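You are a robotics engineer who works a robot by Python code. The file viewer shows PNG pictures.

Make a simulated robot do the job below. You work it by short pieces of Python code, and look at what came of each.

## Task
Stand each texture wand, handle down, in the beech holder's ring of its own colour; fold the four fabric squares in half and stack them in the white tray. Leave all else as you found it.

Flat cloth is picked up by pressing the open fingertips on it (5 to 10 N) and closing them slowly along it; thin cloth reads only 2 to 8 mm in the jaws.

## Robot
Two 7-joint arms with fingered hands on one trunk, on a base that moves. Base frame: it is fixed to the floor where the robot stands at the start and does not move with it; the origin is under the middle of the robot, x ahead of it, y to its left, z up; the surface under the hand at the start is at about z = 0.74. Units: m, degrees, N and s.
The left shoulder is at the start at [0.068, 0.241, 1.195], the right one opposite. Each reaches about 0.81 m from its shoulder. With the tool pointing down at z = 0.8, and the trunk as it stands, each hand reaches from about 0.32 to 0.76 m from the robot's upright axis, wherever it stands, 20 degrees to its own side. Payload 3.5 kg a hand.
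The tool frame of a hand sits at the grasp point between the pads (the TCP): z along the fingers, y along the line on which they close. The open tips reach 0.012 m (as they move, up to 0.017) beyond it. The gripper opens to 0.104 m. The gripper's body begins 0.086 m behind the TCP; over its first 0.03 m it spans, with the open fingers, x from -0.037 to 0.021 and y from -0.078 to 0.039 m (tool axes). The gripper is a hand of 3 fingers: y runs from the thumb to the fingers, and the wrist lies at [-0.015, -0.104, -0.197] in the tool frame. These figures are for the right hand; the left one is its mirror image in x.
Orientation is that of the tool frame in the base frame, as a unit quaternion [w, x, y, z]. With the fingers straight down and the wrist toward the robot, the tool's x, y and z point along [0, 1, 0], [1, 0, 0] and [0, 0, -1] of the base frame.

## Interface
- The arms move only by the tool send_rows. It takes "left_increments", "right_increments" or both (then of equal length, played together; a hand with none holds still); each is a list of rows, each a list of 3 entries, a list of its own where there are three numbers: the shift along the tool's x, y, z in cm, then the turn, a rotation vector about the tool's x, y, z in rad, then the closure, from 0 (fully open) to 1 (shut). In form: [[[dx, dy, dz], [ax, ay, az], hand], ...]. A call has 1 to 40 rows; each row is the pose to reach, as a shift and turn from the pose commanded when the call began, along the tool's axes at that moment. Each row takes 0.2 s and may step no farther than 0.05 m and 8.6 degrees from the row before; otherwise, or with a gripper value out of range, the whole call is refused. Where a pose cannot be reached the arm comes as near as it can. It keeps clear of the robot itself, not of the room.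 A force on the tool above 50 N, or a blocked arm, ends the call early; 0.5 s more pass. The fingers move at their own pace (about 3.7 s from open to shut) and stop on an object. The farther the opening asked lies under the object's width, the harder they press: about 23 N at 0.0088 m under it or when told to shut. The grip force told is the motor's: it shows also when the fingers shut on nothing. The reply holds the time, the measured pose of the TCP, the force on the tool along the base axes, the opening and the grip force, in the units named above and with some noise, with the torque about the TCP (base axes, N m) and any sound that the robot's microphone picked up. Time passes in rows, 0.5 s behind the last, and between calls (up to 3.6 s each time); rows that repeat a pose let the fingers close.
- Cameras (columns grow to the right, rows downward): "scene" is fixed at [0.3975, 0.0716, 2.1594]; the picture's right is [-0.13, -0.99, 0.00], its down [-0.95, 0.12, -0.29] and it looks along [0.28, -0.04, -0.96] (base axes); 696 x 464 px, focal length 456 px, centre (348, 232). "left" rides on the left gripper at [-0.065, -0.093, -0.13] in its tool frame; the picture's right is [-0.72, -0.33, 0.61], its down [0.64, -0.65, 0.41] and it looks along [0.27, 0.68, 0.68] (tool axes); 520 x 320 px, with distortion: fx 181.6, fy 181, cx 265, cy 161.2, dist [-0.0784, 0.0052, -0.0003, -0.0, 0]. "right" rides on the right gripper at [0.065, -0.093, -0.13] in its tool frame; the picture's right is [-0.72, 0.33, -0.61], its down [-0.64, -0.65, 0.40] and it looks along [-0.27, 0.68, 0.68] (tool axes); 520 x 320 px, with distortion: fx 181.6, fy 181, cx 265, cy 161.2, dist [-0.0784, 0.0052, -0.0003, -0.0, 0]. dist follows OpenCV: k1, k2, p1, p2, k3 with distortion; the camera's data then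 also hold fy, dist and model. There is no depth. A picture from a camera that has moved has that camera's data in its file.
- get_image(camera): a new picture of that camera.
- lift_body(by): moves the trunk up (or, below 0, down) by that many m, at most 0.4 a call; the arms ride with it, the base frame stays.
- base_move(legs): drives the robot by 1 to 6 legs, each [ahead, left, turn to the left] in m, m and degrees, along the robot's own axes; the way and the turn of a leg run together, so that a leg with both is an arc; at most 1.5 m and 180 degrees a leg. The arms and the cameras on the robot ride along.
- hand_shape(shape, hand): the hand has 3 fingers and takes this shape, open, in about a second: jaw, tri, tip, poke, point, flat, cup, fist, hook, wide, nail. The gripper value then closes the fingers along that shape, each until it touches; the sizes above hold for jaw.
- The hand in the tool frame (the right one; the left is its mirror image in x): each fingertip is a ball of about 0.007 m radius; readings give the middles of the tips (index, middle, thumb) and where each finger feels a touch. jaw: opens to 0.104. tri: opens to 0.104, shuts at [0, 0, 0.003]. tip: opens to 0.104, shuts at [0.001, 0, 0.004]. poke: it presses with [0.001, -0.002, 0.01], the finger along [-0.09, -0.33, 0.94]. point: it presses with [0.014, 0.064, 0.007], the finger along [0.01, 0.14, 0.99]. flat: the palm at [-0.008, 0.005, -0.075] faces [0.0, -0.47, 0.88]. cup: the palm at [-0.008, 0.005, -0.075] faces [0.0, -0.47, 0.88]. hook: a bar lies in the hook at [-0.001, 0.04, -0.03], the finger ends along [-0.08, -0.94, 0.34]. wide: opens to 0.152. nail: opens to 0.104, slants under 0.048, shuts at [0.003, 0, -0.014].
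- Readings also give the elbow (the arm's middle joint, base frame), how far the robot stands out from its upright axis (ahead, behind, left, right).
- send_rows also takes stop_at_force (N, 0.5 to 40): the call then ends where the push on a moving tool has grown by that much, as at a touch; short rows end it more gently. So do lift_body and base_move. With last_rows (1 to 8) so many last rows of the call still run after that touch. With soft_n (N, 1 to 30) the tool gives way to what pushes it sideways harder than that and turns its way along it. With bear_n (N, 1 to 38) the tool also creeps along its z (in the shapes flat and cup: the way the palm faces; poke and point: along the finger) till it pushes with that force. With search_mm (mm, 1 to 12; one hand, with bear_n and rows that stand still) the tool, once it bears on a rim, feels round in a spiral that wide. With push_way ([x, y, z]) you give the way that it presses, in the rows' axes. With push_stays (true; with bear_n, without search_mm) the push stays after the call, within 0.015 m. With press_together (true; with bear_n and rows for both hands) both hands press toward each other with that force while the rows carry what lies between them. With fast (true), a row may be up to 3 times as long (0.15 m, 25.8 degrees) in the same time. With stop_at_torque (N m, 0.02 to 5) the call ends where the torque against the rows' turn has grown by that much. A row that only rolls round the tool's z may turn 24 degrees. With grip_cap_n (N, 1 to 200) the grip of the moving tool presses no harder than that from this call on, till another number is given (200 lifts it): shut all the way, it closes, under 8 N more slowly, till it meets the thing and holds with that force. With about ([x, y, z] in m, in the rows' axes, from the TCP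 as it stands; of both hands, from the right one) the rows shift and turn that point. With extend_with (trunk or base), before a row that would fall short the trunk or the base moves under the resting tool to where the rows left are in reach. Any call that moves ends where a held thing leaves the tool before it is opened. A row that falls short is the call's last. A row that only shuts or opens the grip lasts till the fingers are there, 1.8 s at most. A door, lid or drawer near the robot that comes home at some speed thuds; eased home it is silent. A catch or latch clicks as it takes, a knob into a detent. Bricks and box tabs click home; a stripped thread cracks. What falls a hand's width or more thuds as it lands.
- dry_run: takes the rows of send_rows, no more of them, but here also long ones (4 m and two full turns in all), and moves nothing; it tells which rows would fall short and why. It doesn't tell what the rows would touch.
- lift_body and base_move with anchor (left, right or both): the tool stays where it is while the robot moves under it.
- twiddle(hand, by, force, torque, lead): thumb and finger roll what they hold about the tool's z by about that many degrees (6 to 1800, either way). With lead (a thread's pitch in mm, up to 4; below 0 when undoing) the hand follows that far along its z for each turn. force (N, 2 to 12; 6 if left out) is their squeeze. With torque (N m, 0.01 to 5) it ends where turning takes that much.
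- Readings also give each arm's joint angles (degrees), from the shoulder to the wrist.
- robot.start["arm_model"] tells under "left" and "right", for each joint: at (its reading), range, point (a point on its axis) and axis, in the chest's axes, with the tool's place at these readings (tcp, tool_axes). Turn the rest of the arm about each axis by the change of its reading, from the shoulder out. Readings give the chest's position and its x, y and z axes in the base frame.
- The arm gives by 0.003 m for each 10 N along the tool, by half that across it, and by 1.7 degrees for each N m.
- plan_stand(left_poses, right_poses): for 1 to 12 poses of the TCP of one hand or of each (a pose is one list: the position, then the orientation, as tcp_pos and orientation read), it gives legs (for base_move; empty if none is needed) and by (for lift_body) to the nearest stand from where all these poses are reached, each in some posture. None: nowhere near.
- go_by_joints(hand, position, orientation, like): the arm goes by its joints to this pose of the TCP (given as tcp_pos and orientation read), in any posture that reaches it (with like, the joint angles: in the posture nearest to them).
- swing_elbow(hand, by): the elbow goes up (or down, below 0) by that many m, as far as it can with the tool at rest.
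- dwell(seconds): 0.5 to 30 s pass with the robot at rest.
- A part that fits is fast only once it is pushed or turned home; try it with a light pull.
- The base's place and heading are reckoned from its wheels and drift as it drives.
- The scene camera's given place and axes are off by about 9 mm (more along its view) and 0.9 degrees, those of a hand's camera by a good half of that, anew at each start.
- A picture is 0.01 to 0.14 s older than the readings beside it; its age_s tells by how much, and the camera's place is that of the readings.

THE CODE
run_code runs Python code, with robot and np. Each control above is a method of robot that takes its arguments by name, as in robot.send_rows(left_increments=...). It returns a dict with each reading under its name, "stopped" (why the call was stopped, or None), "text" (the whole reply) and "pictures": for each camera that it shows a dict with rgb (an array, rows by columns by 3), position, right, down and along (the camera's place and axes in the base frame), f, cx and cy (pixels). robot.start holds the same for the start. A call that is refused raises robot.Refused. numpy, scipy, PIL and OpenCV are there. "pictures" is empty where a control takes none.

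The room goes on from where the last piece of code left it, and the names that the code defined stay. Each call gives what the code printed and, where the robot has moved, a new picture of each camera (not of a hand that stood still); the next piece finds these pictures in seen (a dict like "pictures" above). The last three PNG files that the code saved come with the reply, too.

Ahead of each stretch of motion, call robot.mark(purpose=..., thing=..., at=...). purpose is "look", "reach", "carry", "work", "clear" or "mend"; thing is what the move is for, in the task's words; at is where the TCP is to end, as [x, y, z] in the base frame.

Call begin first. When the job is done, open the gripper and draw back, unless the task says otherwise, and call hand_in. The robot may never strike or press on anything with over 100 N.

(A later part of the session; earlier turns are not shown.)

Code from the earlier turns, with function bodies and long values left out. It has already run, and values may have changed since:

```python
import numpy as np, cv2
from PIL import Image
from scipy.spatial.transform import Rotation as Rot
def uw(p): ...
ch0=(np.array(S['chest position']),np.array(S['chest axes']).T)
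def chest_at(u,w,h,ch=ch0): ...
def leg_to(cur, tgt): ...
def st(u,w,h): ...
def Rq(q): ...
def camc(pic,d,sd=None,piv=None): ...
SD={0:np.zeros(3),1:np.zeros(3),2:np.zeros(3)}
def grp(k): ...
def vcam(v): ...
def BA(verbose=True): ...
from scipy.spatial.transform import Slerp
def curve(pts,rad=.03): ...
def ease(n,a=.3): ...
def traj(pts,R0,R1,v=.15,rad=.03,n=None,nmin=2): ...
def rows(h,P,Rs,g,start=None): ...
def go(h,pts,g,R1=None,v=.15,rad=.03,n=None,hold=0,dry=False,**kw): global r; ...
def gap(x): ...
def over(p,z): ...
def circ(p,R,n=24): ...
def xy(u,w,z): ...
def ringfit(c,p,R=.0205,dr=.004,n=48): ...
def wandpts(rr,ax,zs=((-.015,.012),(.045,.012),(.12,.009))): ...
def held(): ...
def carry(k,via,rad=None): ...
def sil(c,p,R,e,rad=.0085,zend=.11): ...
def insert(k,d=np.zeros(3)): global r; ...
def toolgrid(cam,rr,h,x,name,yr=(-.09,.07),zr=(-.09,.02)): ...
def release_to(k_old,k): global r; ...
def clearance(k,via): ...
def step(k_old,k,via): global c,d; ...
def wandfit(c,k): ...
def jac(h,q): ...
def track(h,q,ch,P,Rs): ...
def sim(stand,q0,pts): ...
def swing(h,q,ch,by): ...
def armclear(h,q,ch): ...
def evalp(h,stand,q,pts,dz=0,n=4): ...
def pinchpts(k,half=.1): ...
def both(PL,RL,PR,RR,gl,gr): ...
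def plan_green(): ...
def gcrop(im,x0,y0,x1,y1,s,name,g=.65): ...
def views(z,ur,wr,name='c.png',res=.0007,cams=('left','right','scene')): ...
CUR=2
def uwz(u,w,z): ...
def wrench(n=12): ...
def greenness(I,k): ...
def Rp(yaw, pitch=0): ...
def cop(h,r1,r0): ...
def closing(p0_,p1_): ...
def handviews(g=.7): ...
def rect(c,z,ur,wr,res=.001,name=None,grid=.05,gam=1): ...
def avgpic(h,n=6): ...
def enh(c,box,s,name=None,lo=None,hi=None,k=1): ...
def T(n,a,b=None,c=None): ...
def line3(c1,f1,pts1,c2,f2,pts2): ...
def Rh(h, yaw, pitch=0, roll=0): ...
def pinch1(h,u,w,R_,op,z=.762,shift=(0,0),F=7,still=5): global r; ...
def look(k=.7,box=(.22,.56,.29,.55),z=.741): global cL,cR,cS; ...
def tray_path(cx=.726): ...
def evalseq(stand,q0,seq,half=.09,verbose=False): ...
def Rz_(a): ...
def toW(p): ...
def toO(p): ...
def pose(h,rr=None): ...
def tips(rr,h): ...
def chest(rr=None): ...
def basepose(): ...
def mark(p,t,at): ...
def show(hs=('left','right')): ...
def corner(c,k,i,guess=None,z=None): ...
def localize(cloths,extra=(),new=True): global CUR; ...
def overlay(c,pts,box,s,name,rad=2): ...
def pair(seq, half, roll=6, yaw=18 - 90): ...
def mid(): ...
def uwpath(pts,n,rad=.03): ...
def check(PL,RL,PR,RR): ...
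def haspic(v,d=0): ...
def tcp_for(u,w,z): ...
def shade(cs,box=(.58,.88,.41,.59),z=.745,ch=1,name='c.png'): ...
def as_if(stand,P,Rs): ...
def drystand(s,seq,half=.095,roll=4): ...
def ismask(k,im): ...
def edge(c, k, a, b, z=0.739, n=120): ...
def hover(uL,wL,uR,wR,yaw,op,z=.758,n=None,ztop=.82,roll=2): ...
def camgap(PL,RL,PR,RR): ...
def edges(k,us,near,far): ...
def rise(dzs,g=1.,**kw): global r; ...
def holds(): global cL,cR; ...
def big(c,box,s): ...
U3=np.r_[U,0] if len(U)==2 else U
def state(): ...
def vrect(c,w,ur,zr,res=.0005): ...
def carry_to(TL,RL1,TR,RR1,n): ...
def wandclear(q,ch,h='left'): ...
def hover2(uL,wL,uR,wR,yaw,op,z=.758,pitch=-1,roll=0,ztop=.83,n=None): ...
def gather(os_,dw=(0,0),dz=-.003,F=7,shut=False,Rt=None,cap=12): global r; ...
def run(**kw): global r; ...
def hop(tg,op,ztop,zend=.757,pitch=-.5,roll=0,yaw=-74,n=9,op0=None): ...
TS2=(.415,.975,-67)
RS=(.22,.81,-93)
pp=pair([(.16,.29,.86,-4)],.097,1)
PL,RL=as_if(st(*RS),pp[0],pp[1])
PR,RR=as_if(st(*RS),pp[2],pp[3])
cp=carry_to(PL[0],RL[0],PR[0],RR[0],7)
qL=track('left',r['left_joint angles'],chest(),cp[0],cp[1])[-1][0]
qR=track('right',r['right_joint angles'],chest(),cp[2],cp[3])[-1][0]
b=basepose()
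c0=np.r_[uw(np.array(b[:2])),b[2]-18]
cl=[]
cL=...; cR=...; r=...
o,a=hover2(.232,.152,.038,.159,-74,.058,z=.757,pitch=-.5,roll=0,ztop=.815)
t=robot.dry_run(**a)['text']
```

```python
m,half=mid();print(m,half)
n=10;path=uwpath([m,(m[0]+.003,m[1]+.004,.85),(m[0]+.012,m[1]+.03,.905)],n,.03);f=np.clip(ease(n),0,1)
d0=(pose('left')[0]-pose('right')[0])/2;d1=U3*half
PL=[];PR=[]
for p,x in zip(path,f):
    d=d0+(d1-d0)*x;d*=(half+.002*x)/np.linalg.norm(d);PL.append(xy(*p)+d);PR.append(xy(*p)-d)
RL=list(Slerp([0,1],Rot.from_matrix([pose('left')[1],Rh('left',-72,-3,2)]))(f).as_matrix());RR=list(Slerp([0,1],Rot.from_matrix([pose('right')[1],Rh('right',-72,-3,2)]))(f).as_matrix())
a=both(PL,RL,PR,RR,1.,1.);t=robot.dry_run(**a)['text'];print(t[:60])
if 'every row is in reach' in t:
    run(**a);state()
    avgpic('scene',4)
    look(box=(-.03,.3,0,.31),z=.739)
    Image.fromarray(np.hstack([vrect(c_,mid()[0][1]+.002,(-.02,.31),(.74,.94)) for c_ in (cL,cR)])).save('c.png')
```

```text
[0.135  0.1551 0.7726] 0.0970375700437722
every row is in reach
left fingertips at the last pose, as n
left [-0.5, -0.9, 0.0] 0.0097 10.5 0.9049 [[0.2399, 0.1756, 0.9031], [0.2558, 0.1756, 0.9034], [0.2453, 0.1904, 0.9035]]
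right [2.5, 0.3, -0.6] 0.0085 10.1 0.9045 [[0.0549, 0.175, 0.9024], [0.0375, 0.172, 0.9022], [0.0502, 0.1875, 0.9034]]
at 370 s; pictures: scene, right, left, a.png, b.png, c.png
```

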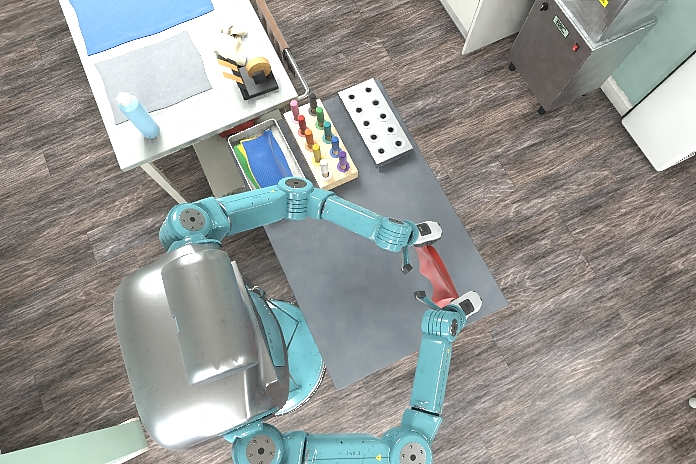

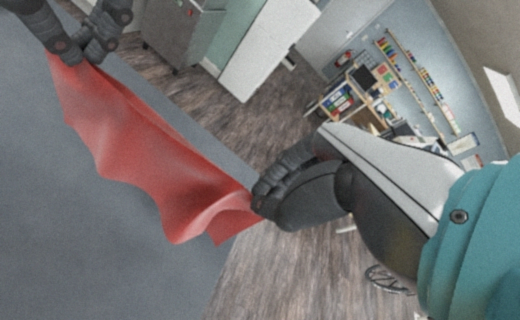

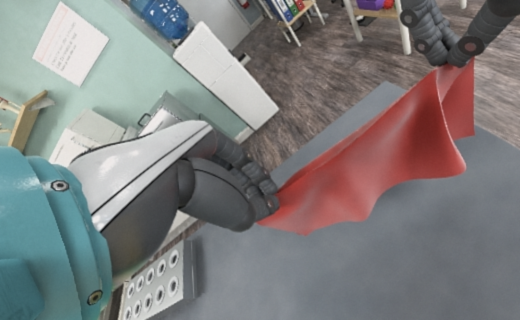

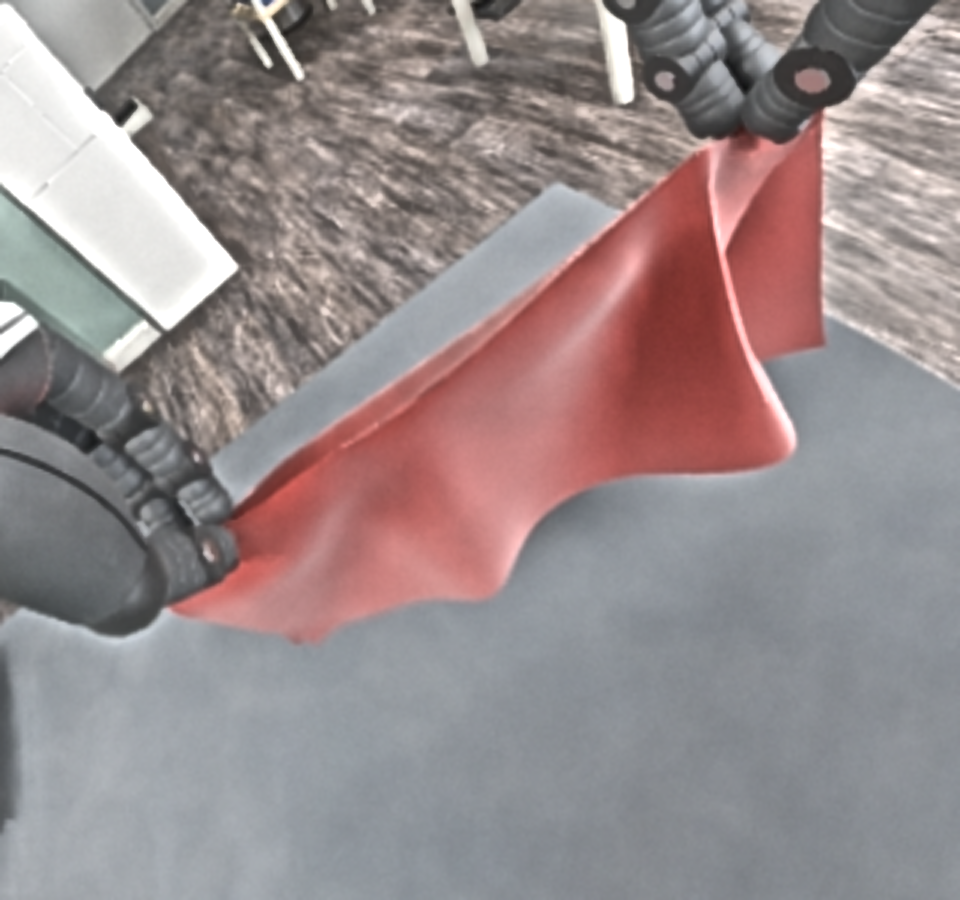

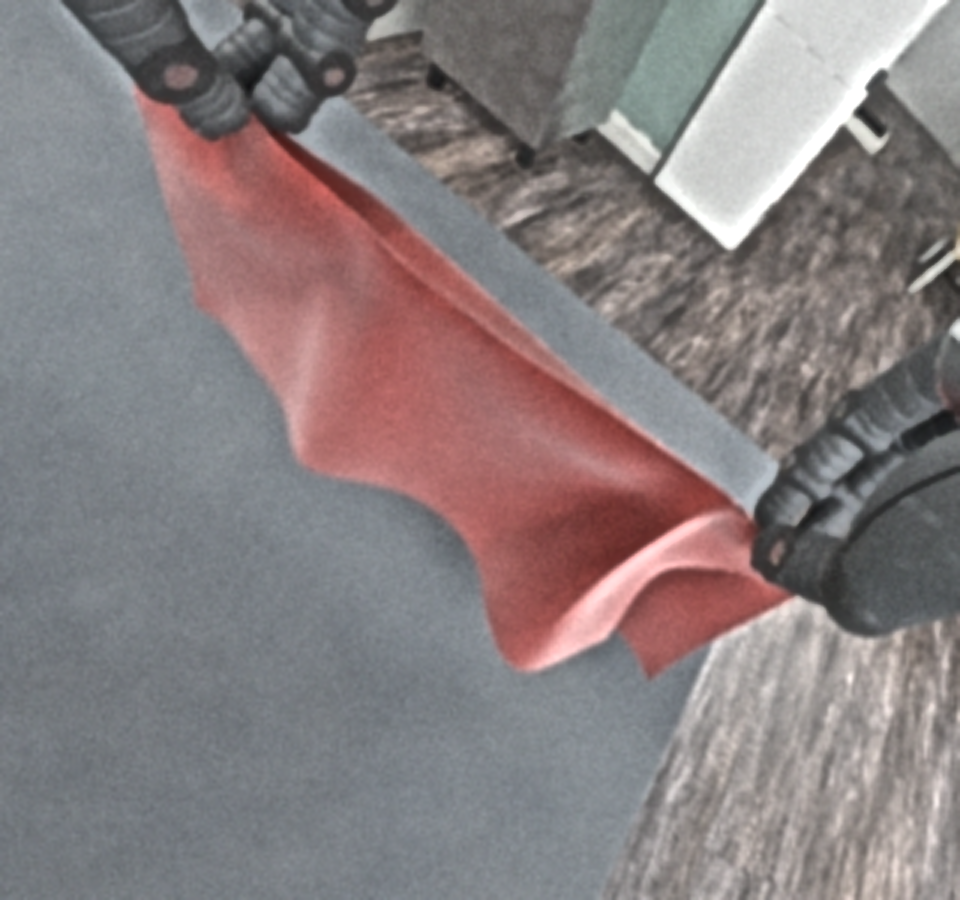

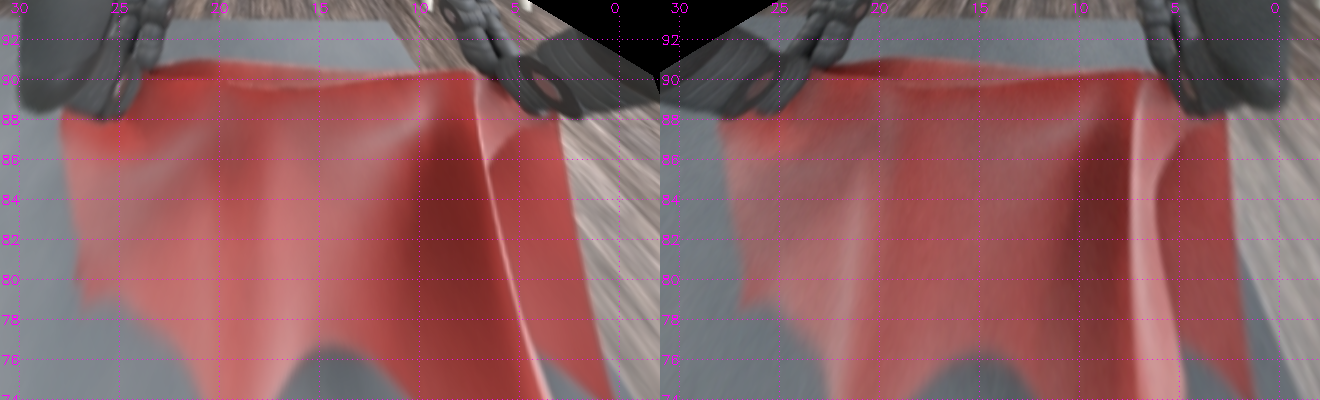

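```python
T('Lcorner',(303,642),(197,300));T('flute1',(495,597),(301,462));T('flute2',(793,450),(521,670));T('farR',(825,345),(650,678));T('apex',(706,151),(725,512));T('val',(560,505),(420,500))
cL,cR=avgpic('left',10),avgpic('right',10)
enh(cL,(400,30,500,190),7,'a.png',k=.8);enh(cR,(150,160,290,260),8,'b.png',k=.8)
enh(avgpic('scene',8),(395,215,495,325),9,'c.png',k=.6)
```

```text
Lcorner [0.277 0.18 ] 0.778 [[0.6, 0.8], [0.9, -0.8]]
flute1 [0.19  0.214] 0.798 [[-0.2, -0.2], [-0.2, 0.2]]
flute2 [0.081 0.231] 0.8 [[0.3, 0.2], [0.2, -0.3]]
farR [0.024 0.199] 0.769 [[-0.5, -0.4], [-0.3, 0.4]]
apex [0.067 0.183] 0.894 [[1.5, 1.3], [1.0, -1.4]]
val [0.149 0.202] 0.804 [[0.2, 0.2], [0.2, -0.2]]
at 370 s; pictures: a.png, b.png, c.png
```

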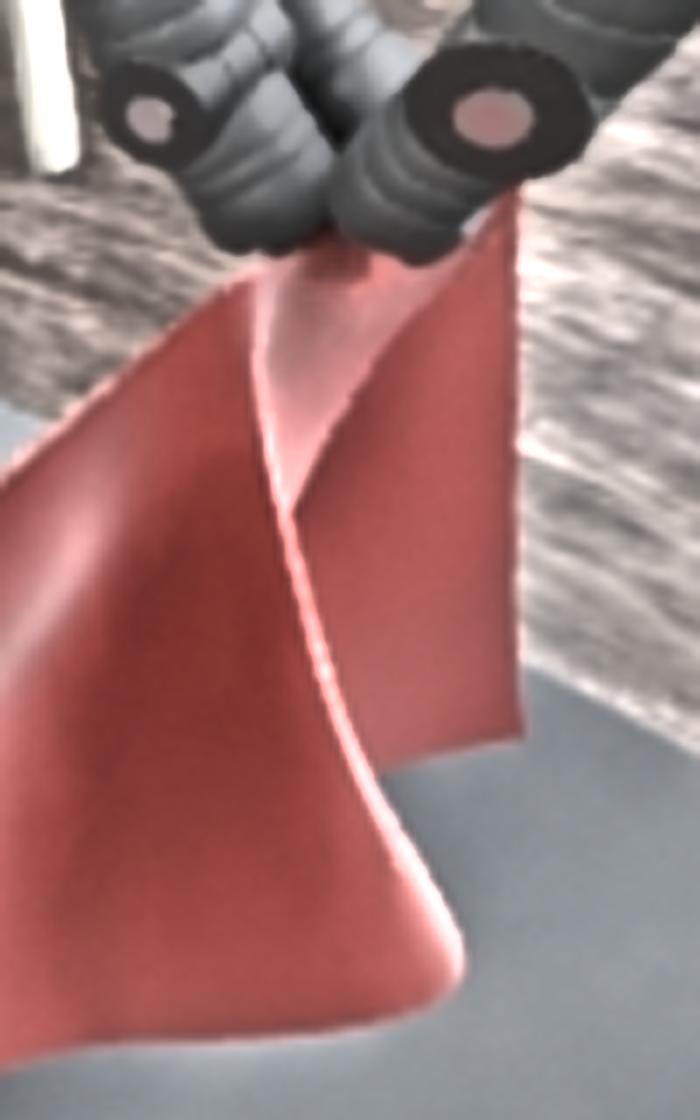

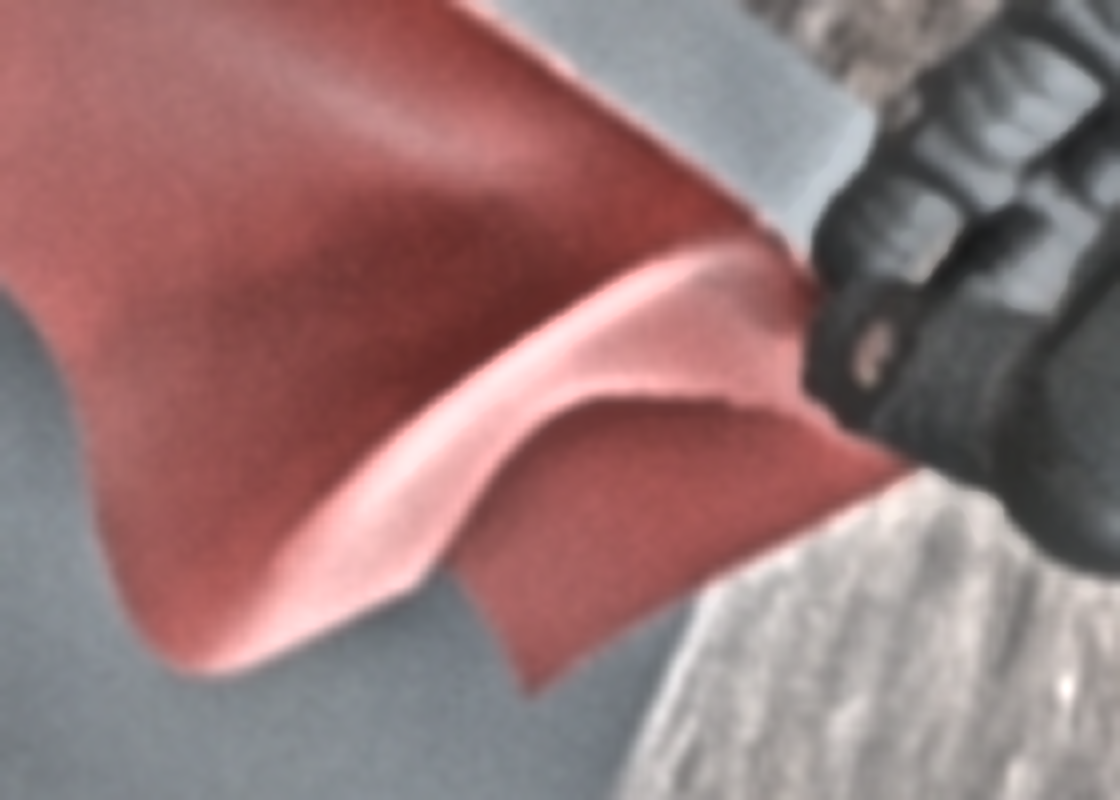

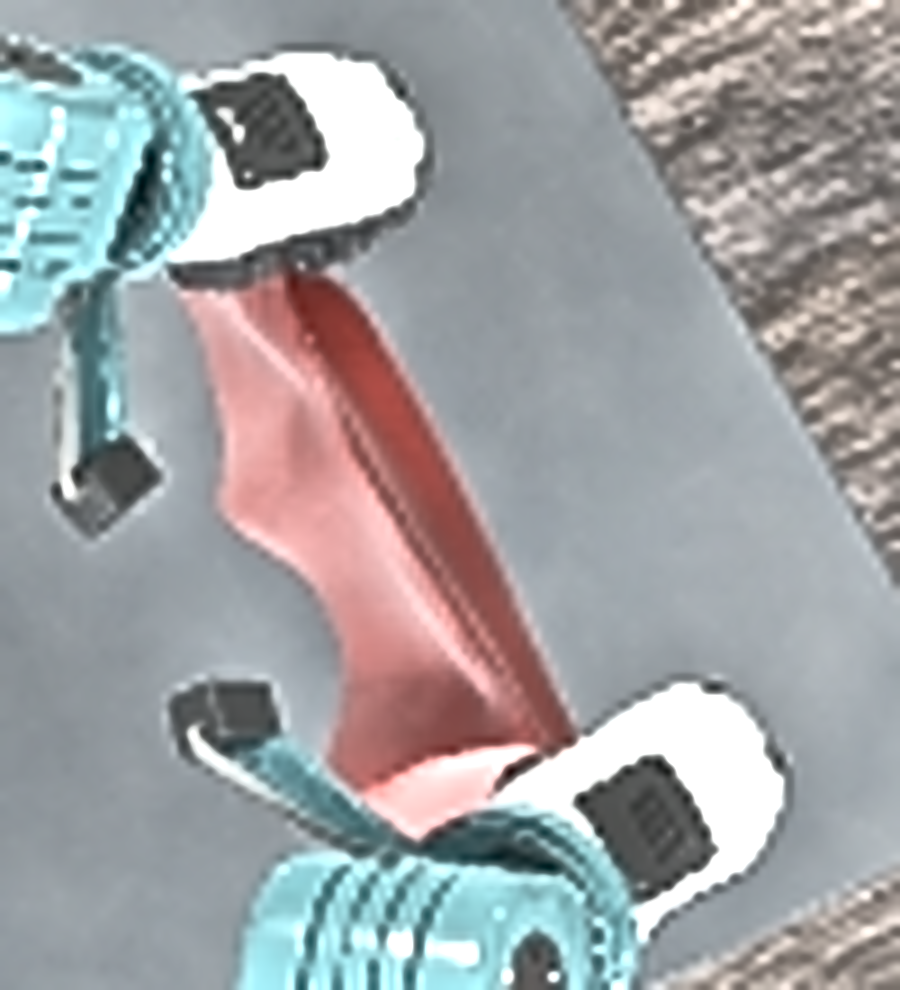

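```python
m,half=mid()
TL,TR=xy(.15+.093,.326,.935),xy(.15-.093,.326,.935)
cp=carry_to(TL,Rh('left',-72,-10,3),TR,Rh('right',-72,1,-9),9)
print(camgap(*cp));a=both(*cp,1.,1.);t=robot.dry_run(**a)['text'];print(t[:60])
if 'every row is in reach' in t and camgap(*cp)>.048:
    run(**a);state();print(r['left_joint angles'],r['right_joint angles'])
    avgpic('scene',4)
    look(box=(-.03,.3,0,.31),z=.739)
    Image.fromarray(np.hstack([vrect(c_,mid()[0][1]+.01,(-.02,.31),(.76,.96)) for c_ in (cL,cR)])).save('c.png')
```

```text
0.048
every row is in reach
left fingertips at the last pose, as n
at 370 s; pictures: scene
```

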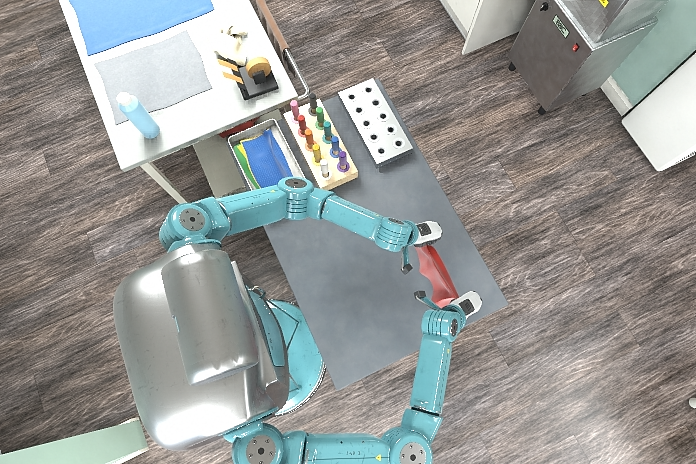

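```python
cp=carry_to(TL,Rh('left',-72,-12,5),TR,Rh('right',-72,1,-9),9)
print(camgap(*cp));a=both(*cp,1.,1.);t=robot.dry_run(**a)['text'];print(t[:60])
if 'every row is in reach' in t and camgap(*cp)>.05:
    run(**a);state();print(r['left_joint angles'],r['right_joint angles'])
    avgpic('scene',4)
    look(box=(-.03,.3,0,.31),z=.739)
    Image.fromarray(np.hstack([vrect(c_,mid()[0][1]+.01,(-.02,.31),(.76,.96)) for c_ in (cL,cR)])).save('c.png')
```

```text
0.054
every row is in reach
left fingertips at the last pose, as n
left [1.2, -0.7, 0.4] 0.0097 10.1 0.9344 [[0.2365, 0.3164, 0.9344], [0.2523, 0.3164, 0.9339], [0.2418, 0.331, 0.9323]]
right [1.4, 0.1, -0.8] 0.0085 9.8 0.9349 [[0.0612, 0.3165, 0.9309], [0.044, 0.3134, 0.9339], [0.0569, 0.3288, 0.9337]]
[50.1, 20.4, -60.7, 123.5, 4.1, -101.6, 69.4] [84.0, 36.3, -86.5, 118.9, 40.9, -91.4, 74.4]
at 374 s; pictures: scene, right, left, a.png, b.png, c.png
```

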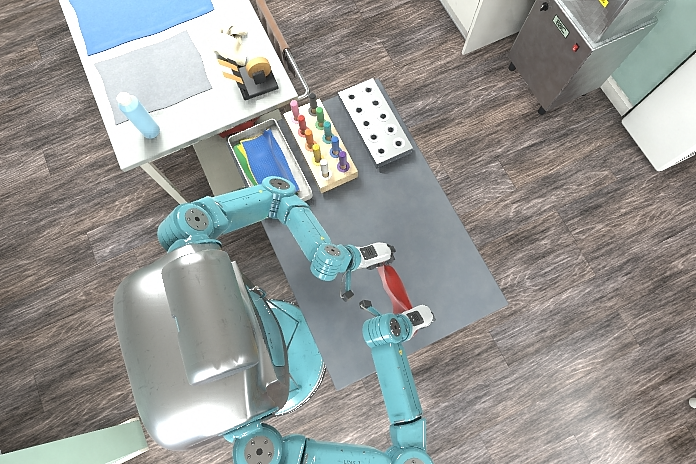

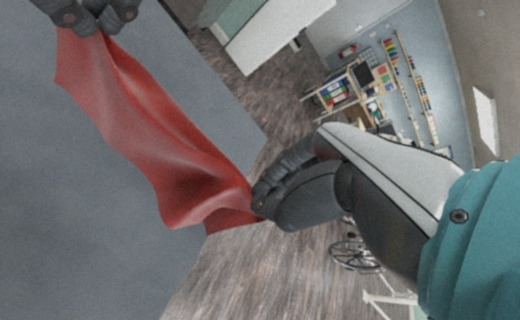

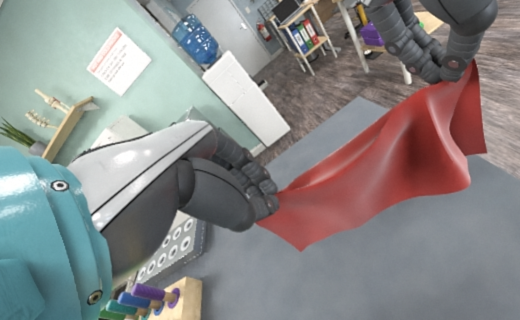

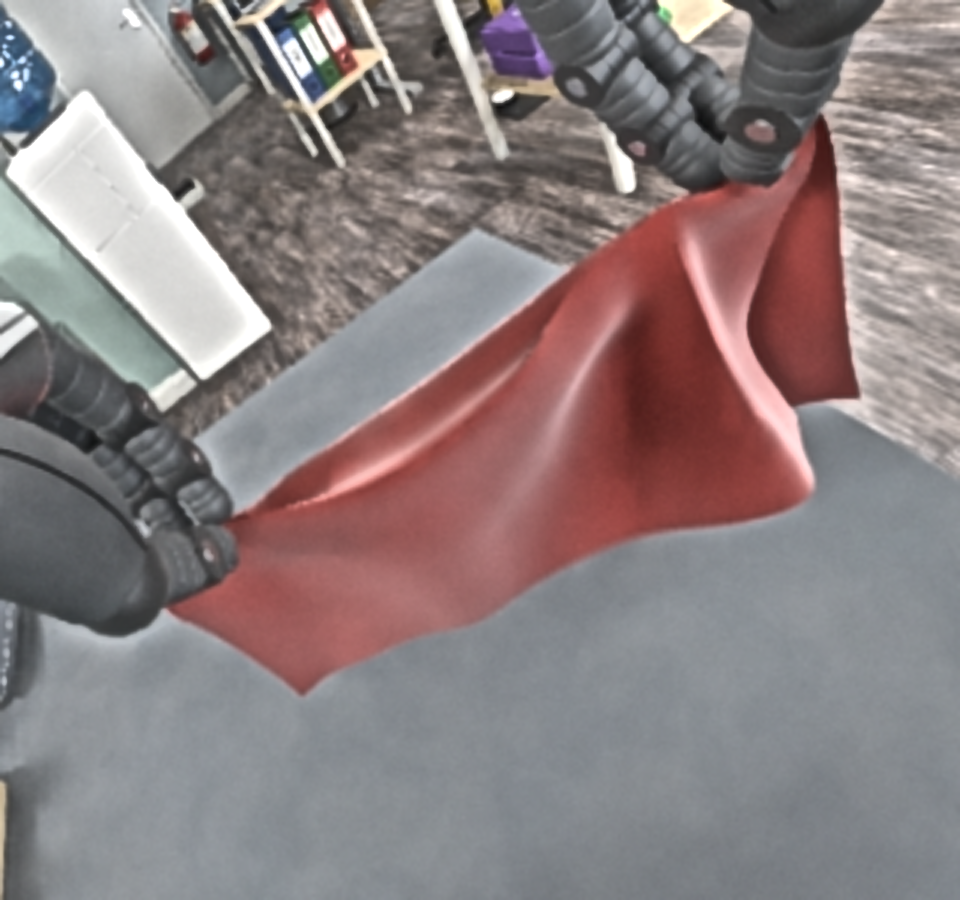

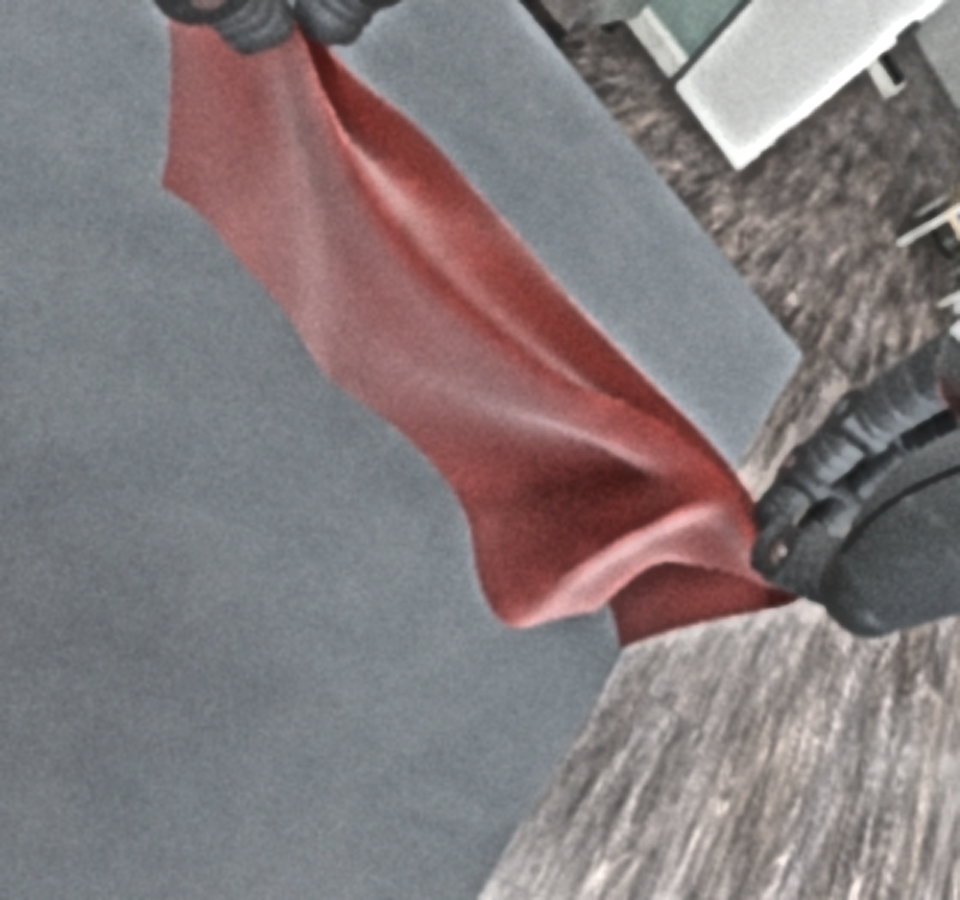

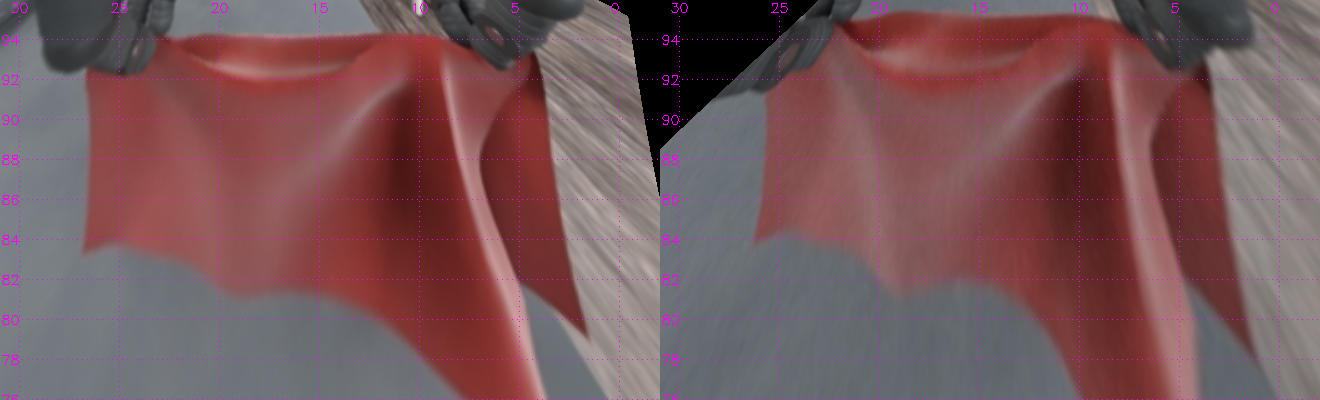

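```python
T('Lcorner',(303,695),(163,184));T('flute2',(812,490),(511,627));T('farR',(859,398),(621,646));T('apex',(682,215),(712,508));T('nearR',(796,410),(607,603));T('notch',(748,320),(665,562));T('top',(822,116),(795,598))
cL,cR=avgpic('left',10),avgpic('right',10)
enh(cL,(400,40,500,200),7,'a.png',k=.8);enh(cR,(150,160,290,260),8,'b.png',k=.8)
enh(avgpic('scene',8),(355,245,445,345),9,'c.png',k=.6)
```

```text
Lcorner [0.273 0.329] 0.82 [[-0.2, -0.1], [-0.1, 0.2]]
flute2 [0.081 0.37 ] 0.835 [[0.8, 0.1], [0.1, -0.5]]
farR [0.024 0.342] 0.803 [[0.8, 0.1], [0.0, -0.5]]
apex [0.081 0.332] 0.929 [[3.1, 0.0], [0.2, -2.4]]
nearR [0.041 0.33 ] 0.802 [[0.1, 0.0], [0.0, -0.0]]
notch [0.051 0.32 ] 0.855 [[1.0, 0.1], [0.1, -0.7]]
top [0.044 0.339] 0.935 [[2.6, -0.3], [-0.0, -1.8]]
at 374 s; pictures: a.png, b.png, c.png
```

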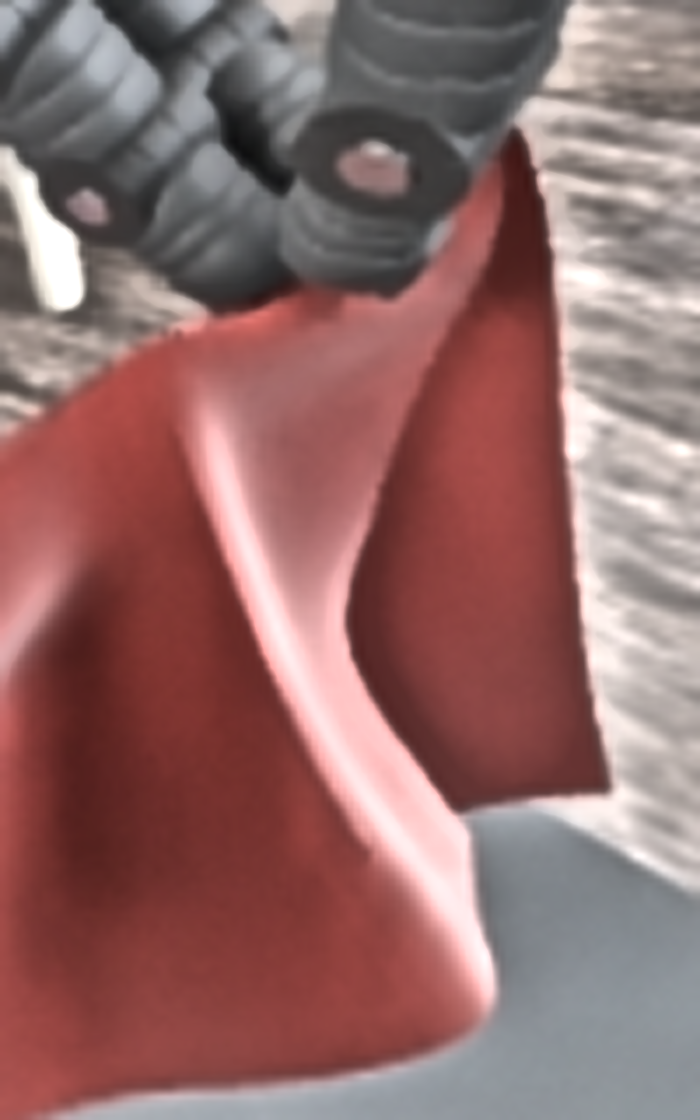

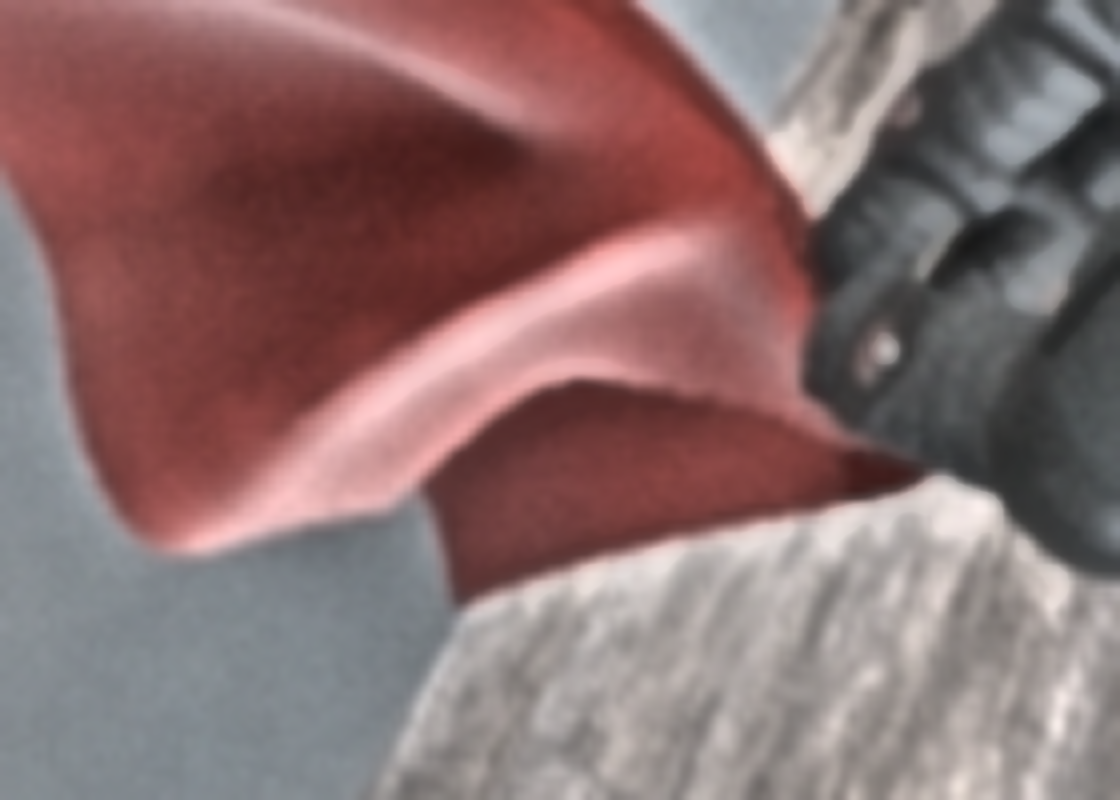

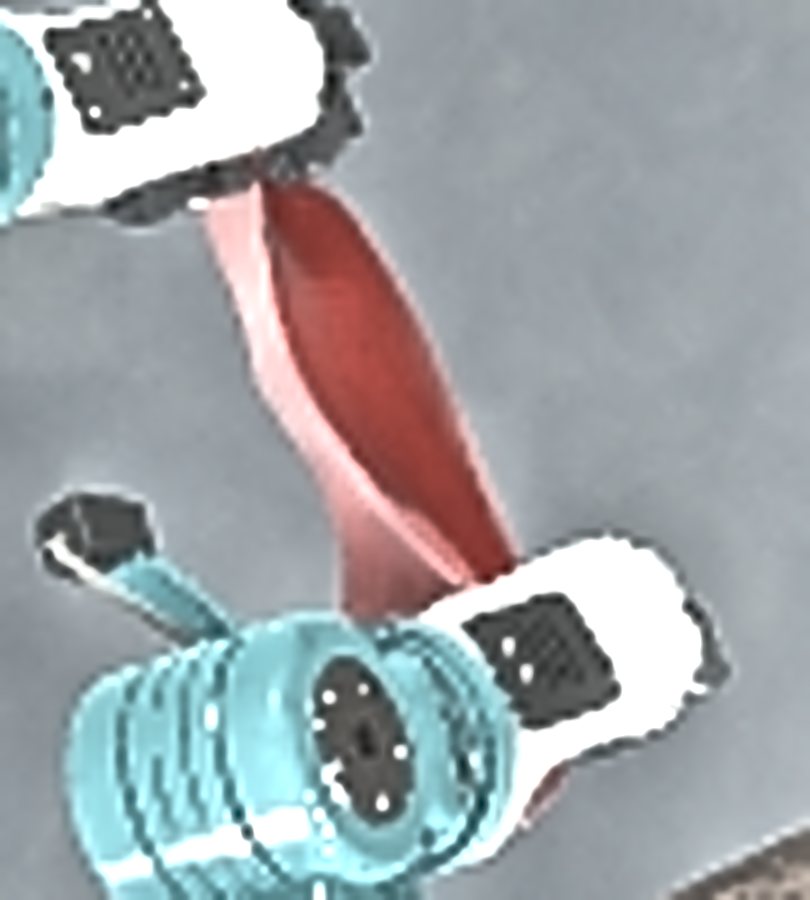

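```python
print(SD, CUR)
state()
```

```text
{0: array([-0.0055, -0.005 ,  0.0056]), 1: array([-0.0022, -0.0001,  0.0089]), 2: array([0., 0., 0.]), 3: array([-0.0046, -0.0017, -0.0117]), 4: array([-0.0039,  0.0005, -0.0144]), 5: array([-0.0099,  0.0047, -0.0169]), 6: array([-0.0076,  0.0005, -0.0105]), 7: array([-0.0101,  0.0034, -0.0118]), 8: array([-0.0092, -0.0003, -0.0134])} 8
left [1.2, -0.7, 0.4] 0.0097 10.1 0.9344 [[0.2365, 0.3164, 0.9344], [0.2523, 0.3164, 0.9339], [0.2418, 0.331, 0.9323]]
right [1.4, 0.1, -0.8] 0.0085 9.8 0.9349 [[0.0612, 0.3165, 0.9309], [0.044, 0.3134, 0.9339], [0.0569, 0.3288, 0.9337]]
at 374 s; pictures: none, as the robot has not moved
```

```python
b=basepose();print(b, uw(np.r_[b[0],b[1],0]))
leg=leg_to(b,st(*TS2));print(leg)
ch=chest();print(ch[0],ch0[0])
# simulate the constant twist leg
def along(b,leg,f):
    a=np.radians(b[2]);dth=np.radians(leg[2])*f;v=np.array(leg[:2])*f
    if abs(dth)>1e-6: v=v*np.sin(dth/2)/(dth/2)
    c=a+dth/2
    return (b[0]+np.cos(c)*v[0]-np.sin(c)*v[1],b[1]+np.sin(c)*v[0]+np.cos(c)*v[1],b[2]+np.degrees(dth))
Rb=Rot.from_euler('z',b[2],degrees=True).as_matrix()
chl=(Rb.T@(ch[0]-np.r_[b[0],b[1],0]),Rb.T@ch[1])
loc={h:Rb.T@(pose(h)[0]-np.r_[b[0],b[1],0]) for h in ('left','right')}
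for f in np.linspace(0,1,11):
    s=along(b,leg,f);Rs=Rot.from_euler('z',s[2],degrees=True).as_matrix();c=(np.r_[s[0],s[1],0]+Rs@chl[0],Rs@chl[1])
    print(round(f,1),np.round(uw(np.r_[s[0],s[1],0]),3),round(wandclear(r['left_joint angles'],c),3),round(armclear('left',r['left_joint angles'],c),3),[np.round(uw(np.r_[s[0],s[1],0]+Rs@loc[h]),3) for h in loc])
look(box=(-.05,.35,.2,.5))
```

```text
(np.float64(0.4810380331510958), np.float64(0.3881272944194177), np.float64(-75.36659036329283)) [0.2172 0.803 ]
[-0.13695770980004005, 0.22620701197797843, 26.36659036329283]
[0.4945 0.3454 1.1965] [ 0.0484 -0.      1.1973]
0.0 [0.217 0.803] 0.162 0.452 [array([0.243, 0.326]), array([0.055, 0.326])]
0.1 [0.24  0.816] 0.174 0.408 [array([0.288, 0.34 ]), array([0.101, 0.332])]
0.2 [0.263 0.83 ] 0.194 0.364 [array([0.332, 0.357]), array([0.146, 0.34 ])]
0.3 [0.285 0.845] 0.206 0.32 [array([0.376, 0.376]), array([0.19, 0.35])]
0.4 [0.306 0.861] 0.171 0.278 [array([0.418, 0.396]), array([0.234, 0.363])]
0.5 [0.326 0.878] 0.144 0.237 [array([0.46 , 0.419]), array([0.277, 0.377])]
0.6 [0.346 0.895] 0.128 0.199 [array([0.5  , 0.443]), array([0.32 , 0.393])]
0.7 [0.364 0.914] 0.127 0.164 [array([0.54, 0.47]), array([0.362, 0.411])]
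0.8 [0.382 0.934] 0.14 0.135 [array([0.578, 0.498]), array([0.403, 0.431])]
0.9 [0.399 0.954] 0.165 0.113 [array([0.615, 0.527]), array([0.443, 0.453])]
1.0 [0.415 0.975] 0.194 0.1 [array([0.65 , 0.559]), array([0.482, 0.476])]
at 374 s; pictures: a.png, b.png, c.png
```

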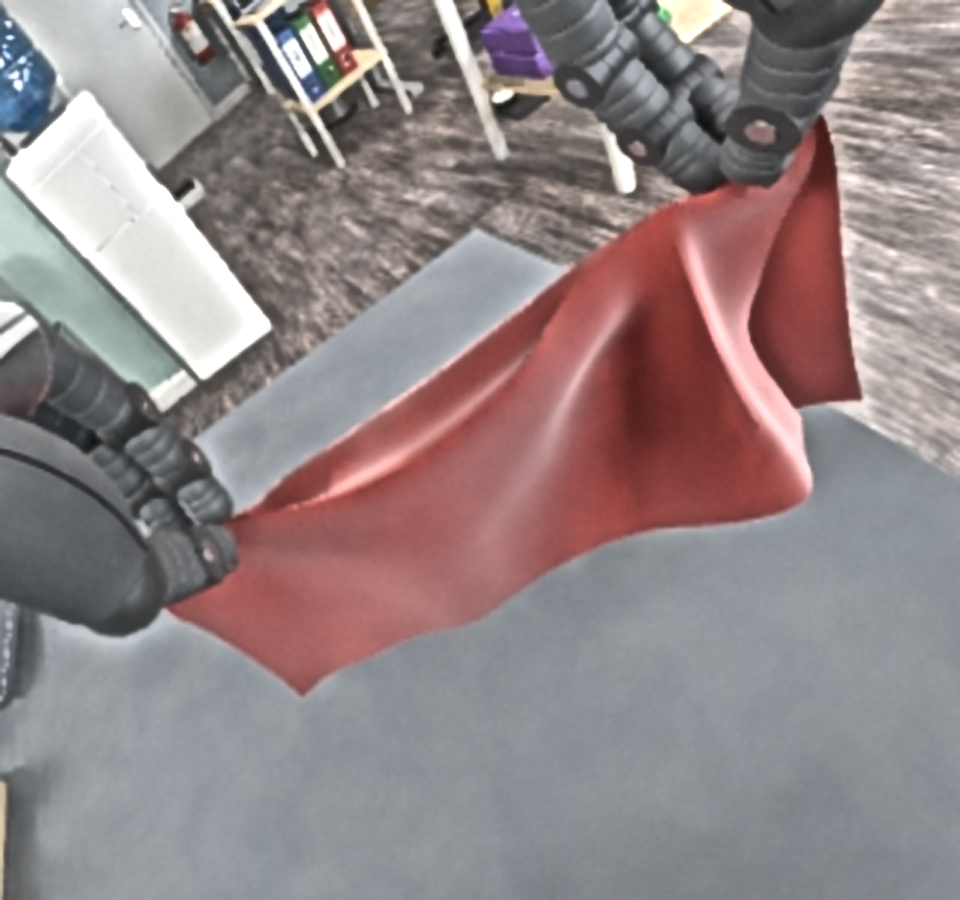

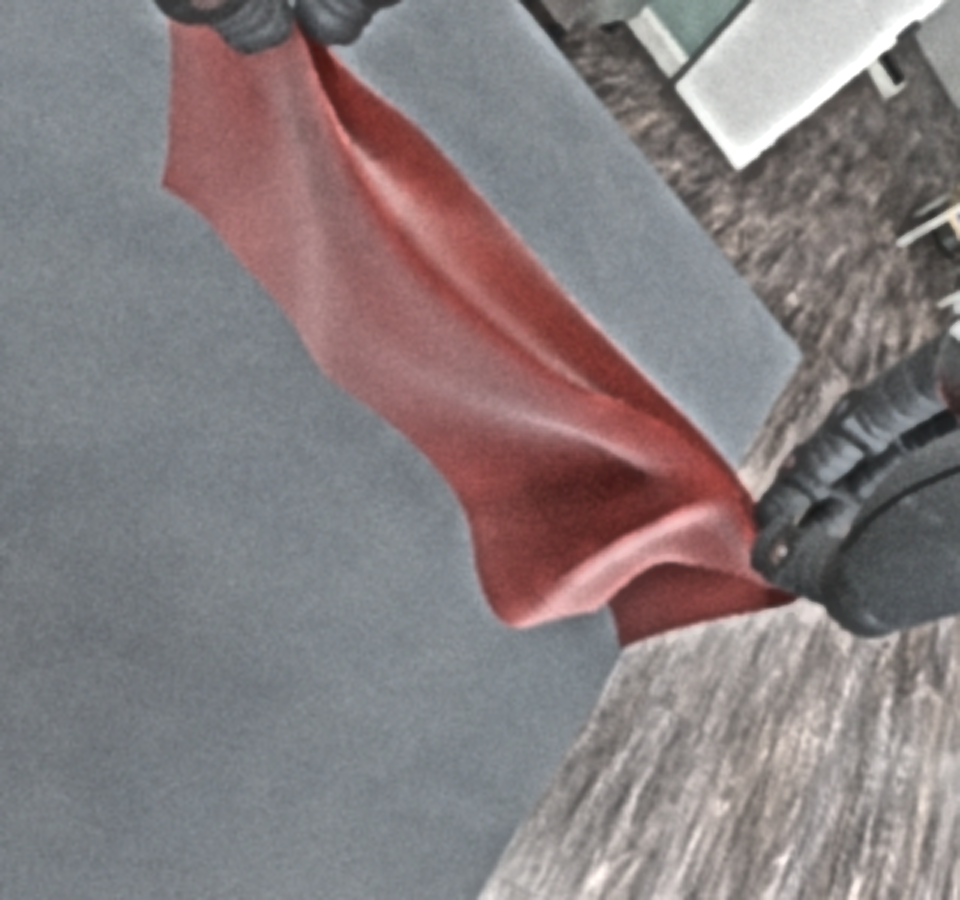

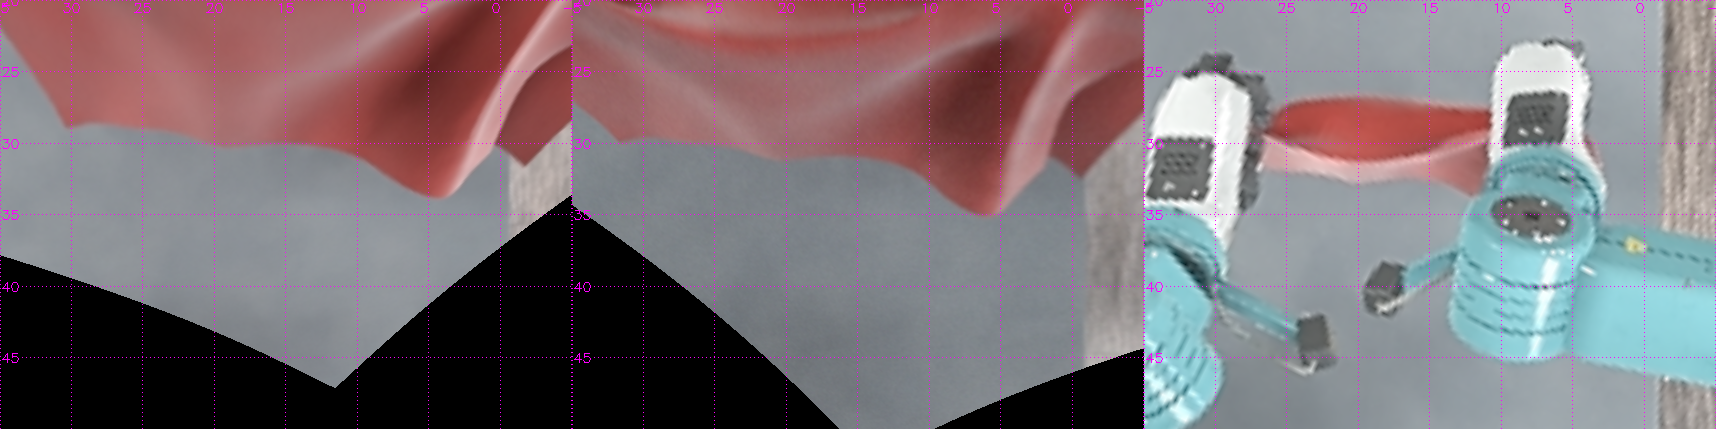

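```python
mark('carry','red fabric square',xy(.732,.556,.93))
r=robot.base_move(legs=[leg]);print(r['stopped']);state();print(mid(),uw(np.r_[basepose()[:2],0]),basepose()[2]-18)
SD[9]=SD[8].copy();CUR=9
look(box=(.5,.92,.36,.62),z=.776)
```

```text
None
left [0.8, -0.2, 0.4] 0.0097 10.0 0.9344 [[0.6532, 0.5471, 0.9344], [0.6674, 0.5543, 0.9339], [0.6529, 0.5638, 0.9322]]
right [0.6, 1.0, -0.4] 0.0085 9.6 0.9352 [[0.4968, 0.4685, 0.9312], [0.4829, 0.458, 0.9342], [0.4874, 0.4776, 0.934]]
(array([0.571 , 0.5166, 0.9348]), np.float64(0.09362224628794164)) [0.4149 0.9798] -66.96659036329285
at 377 s; pictures: scene, right, left, a.png, b.png, c.png
```

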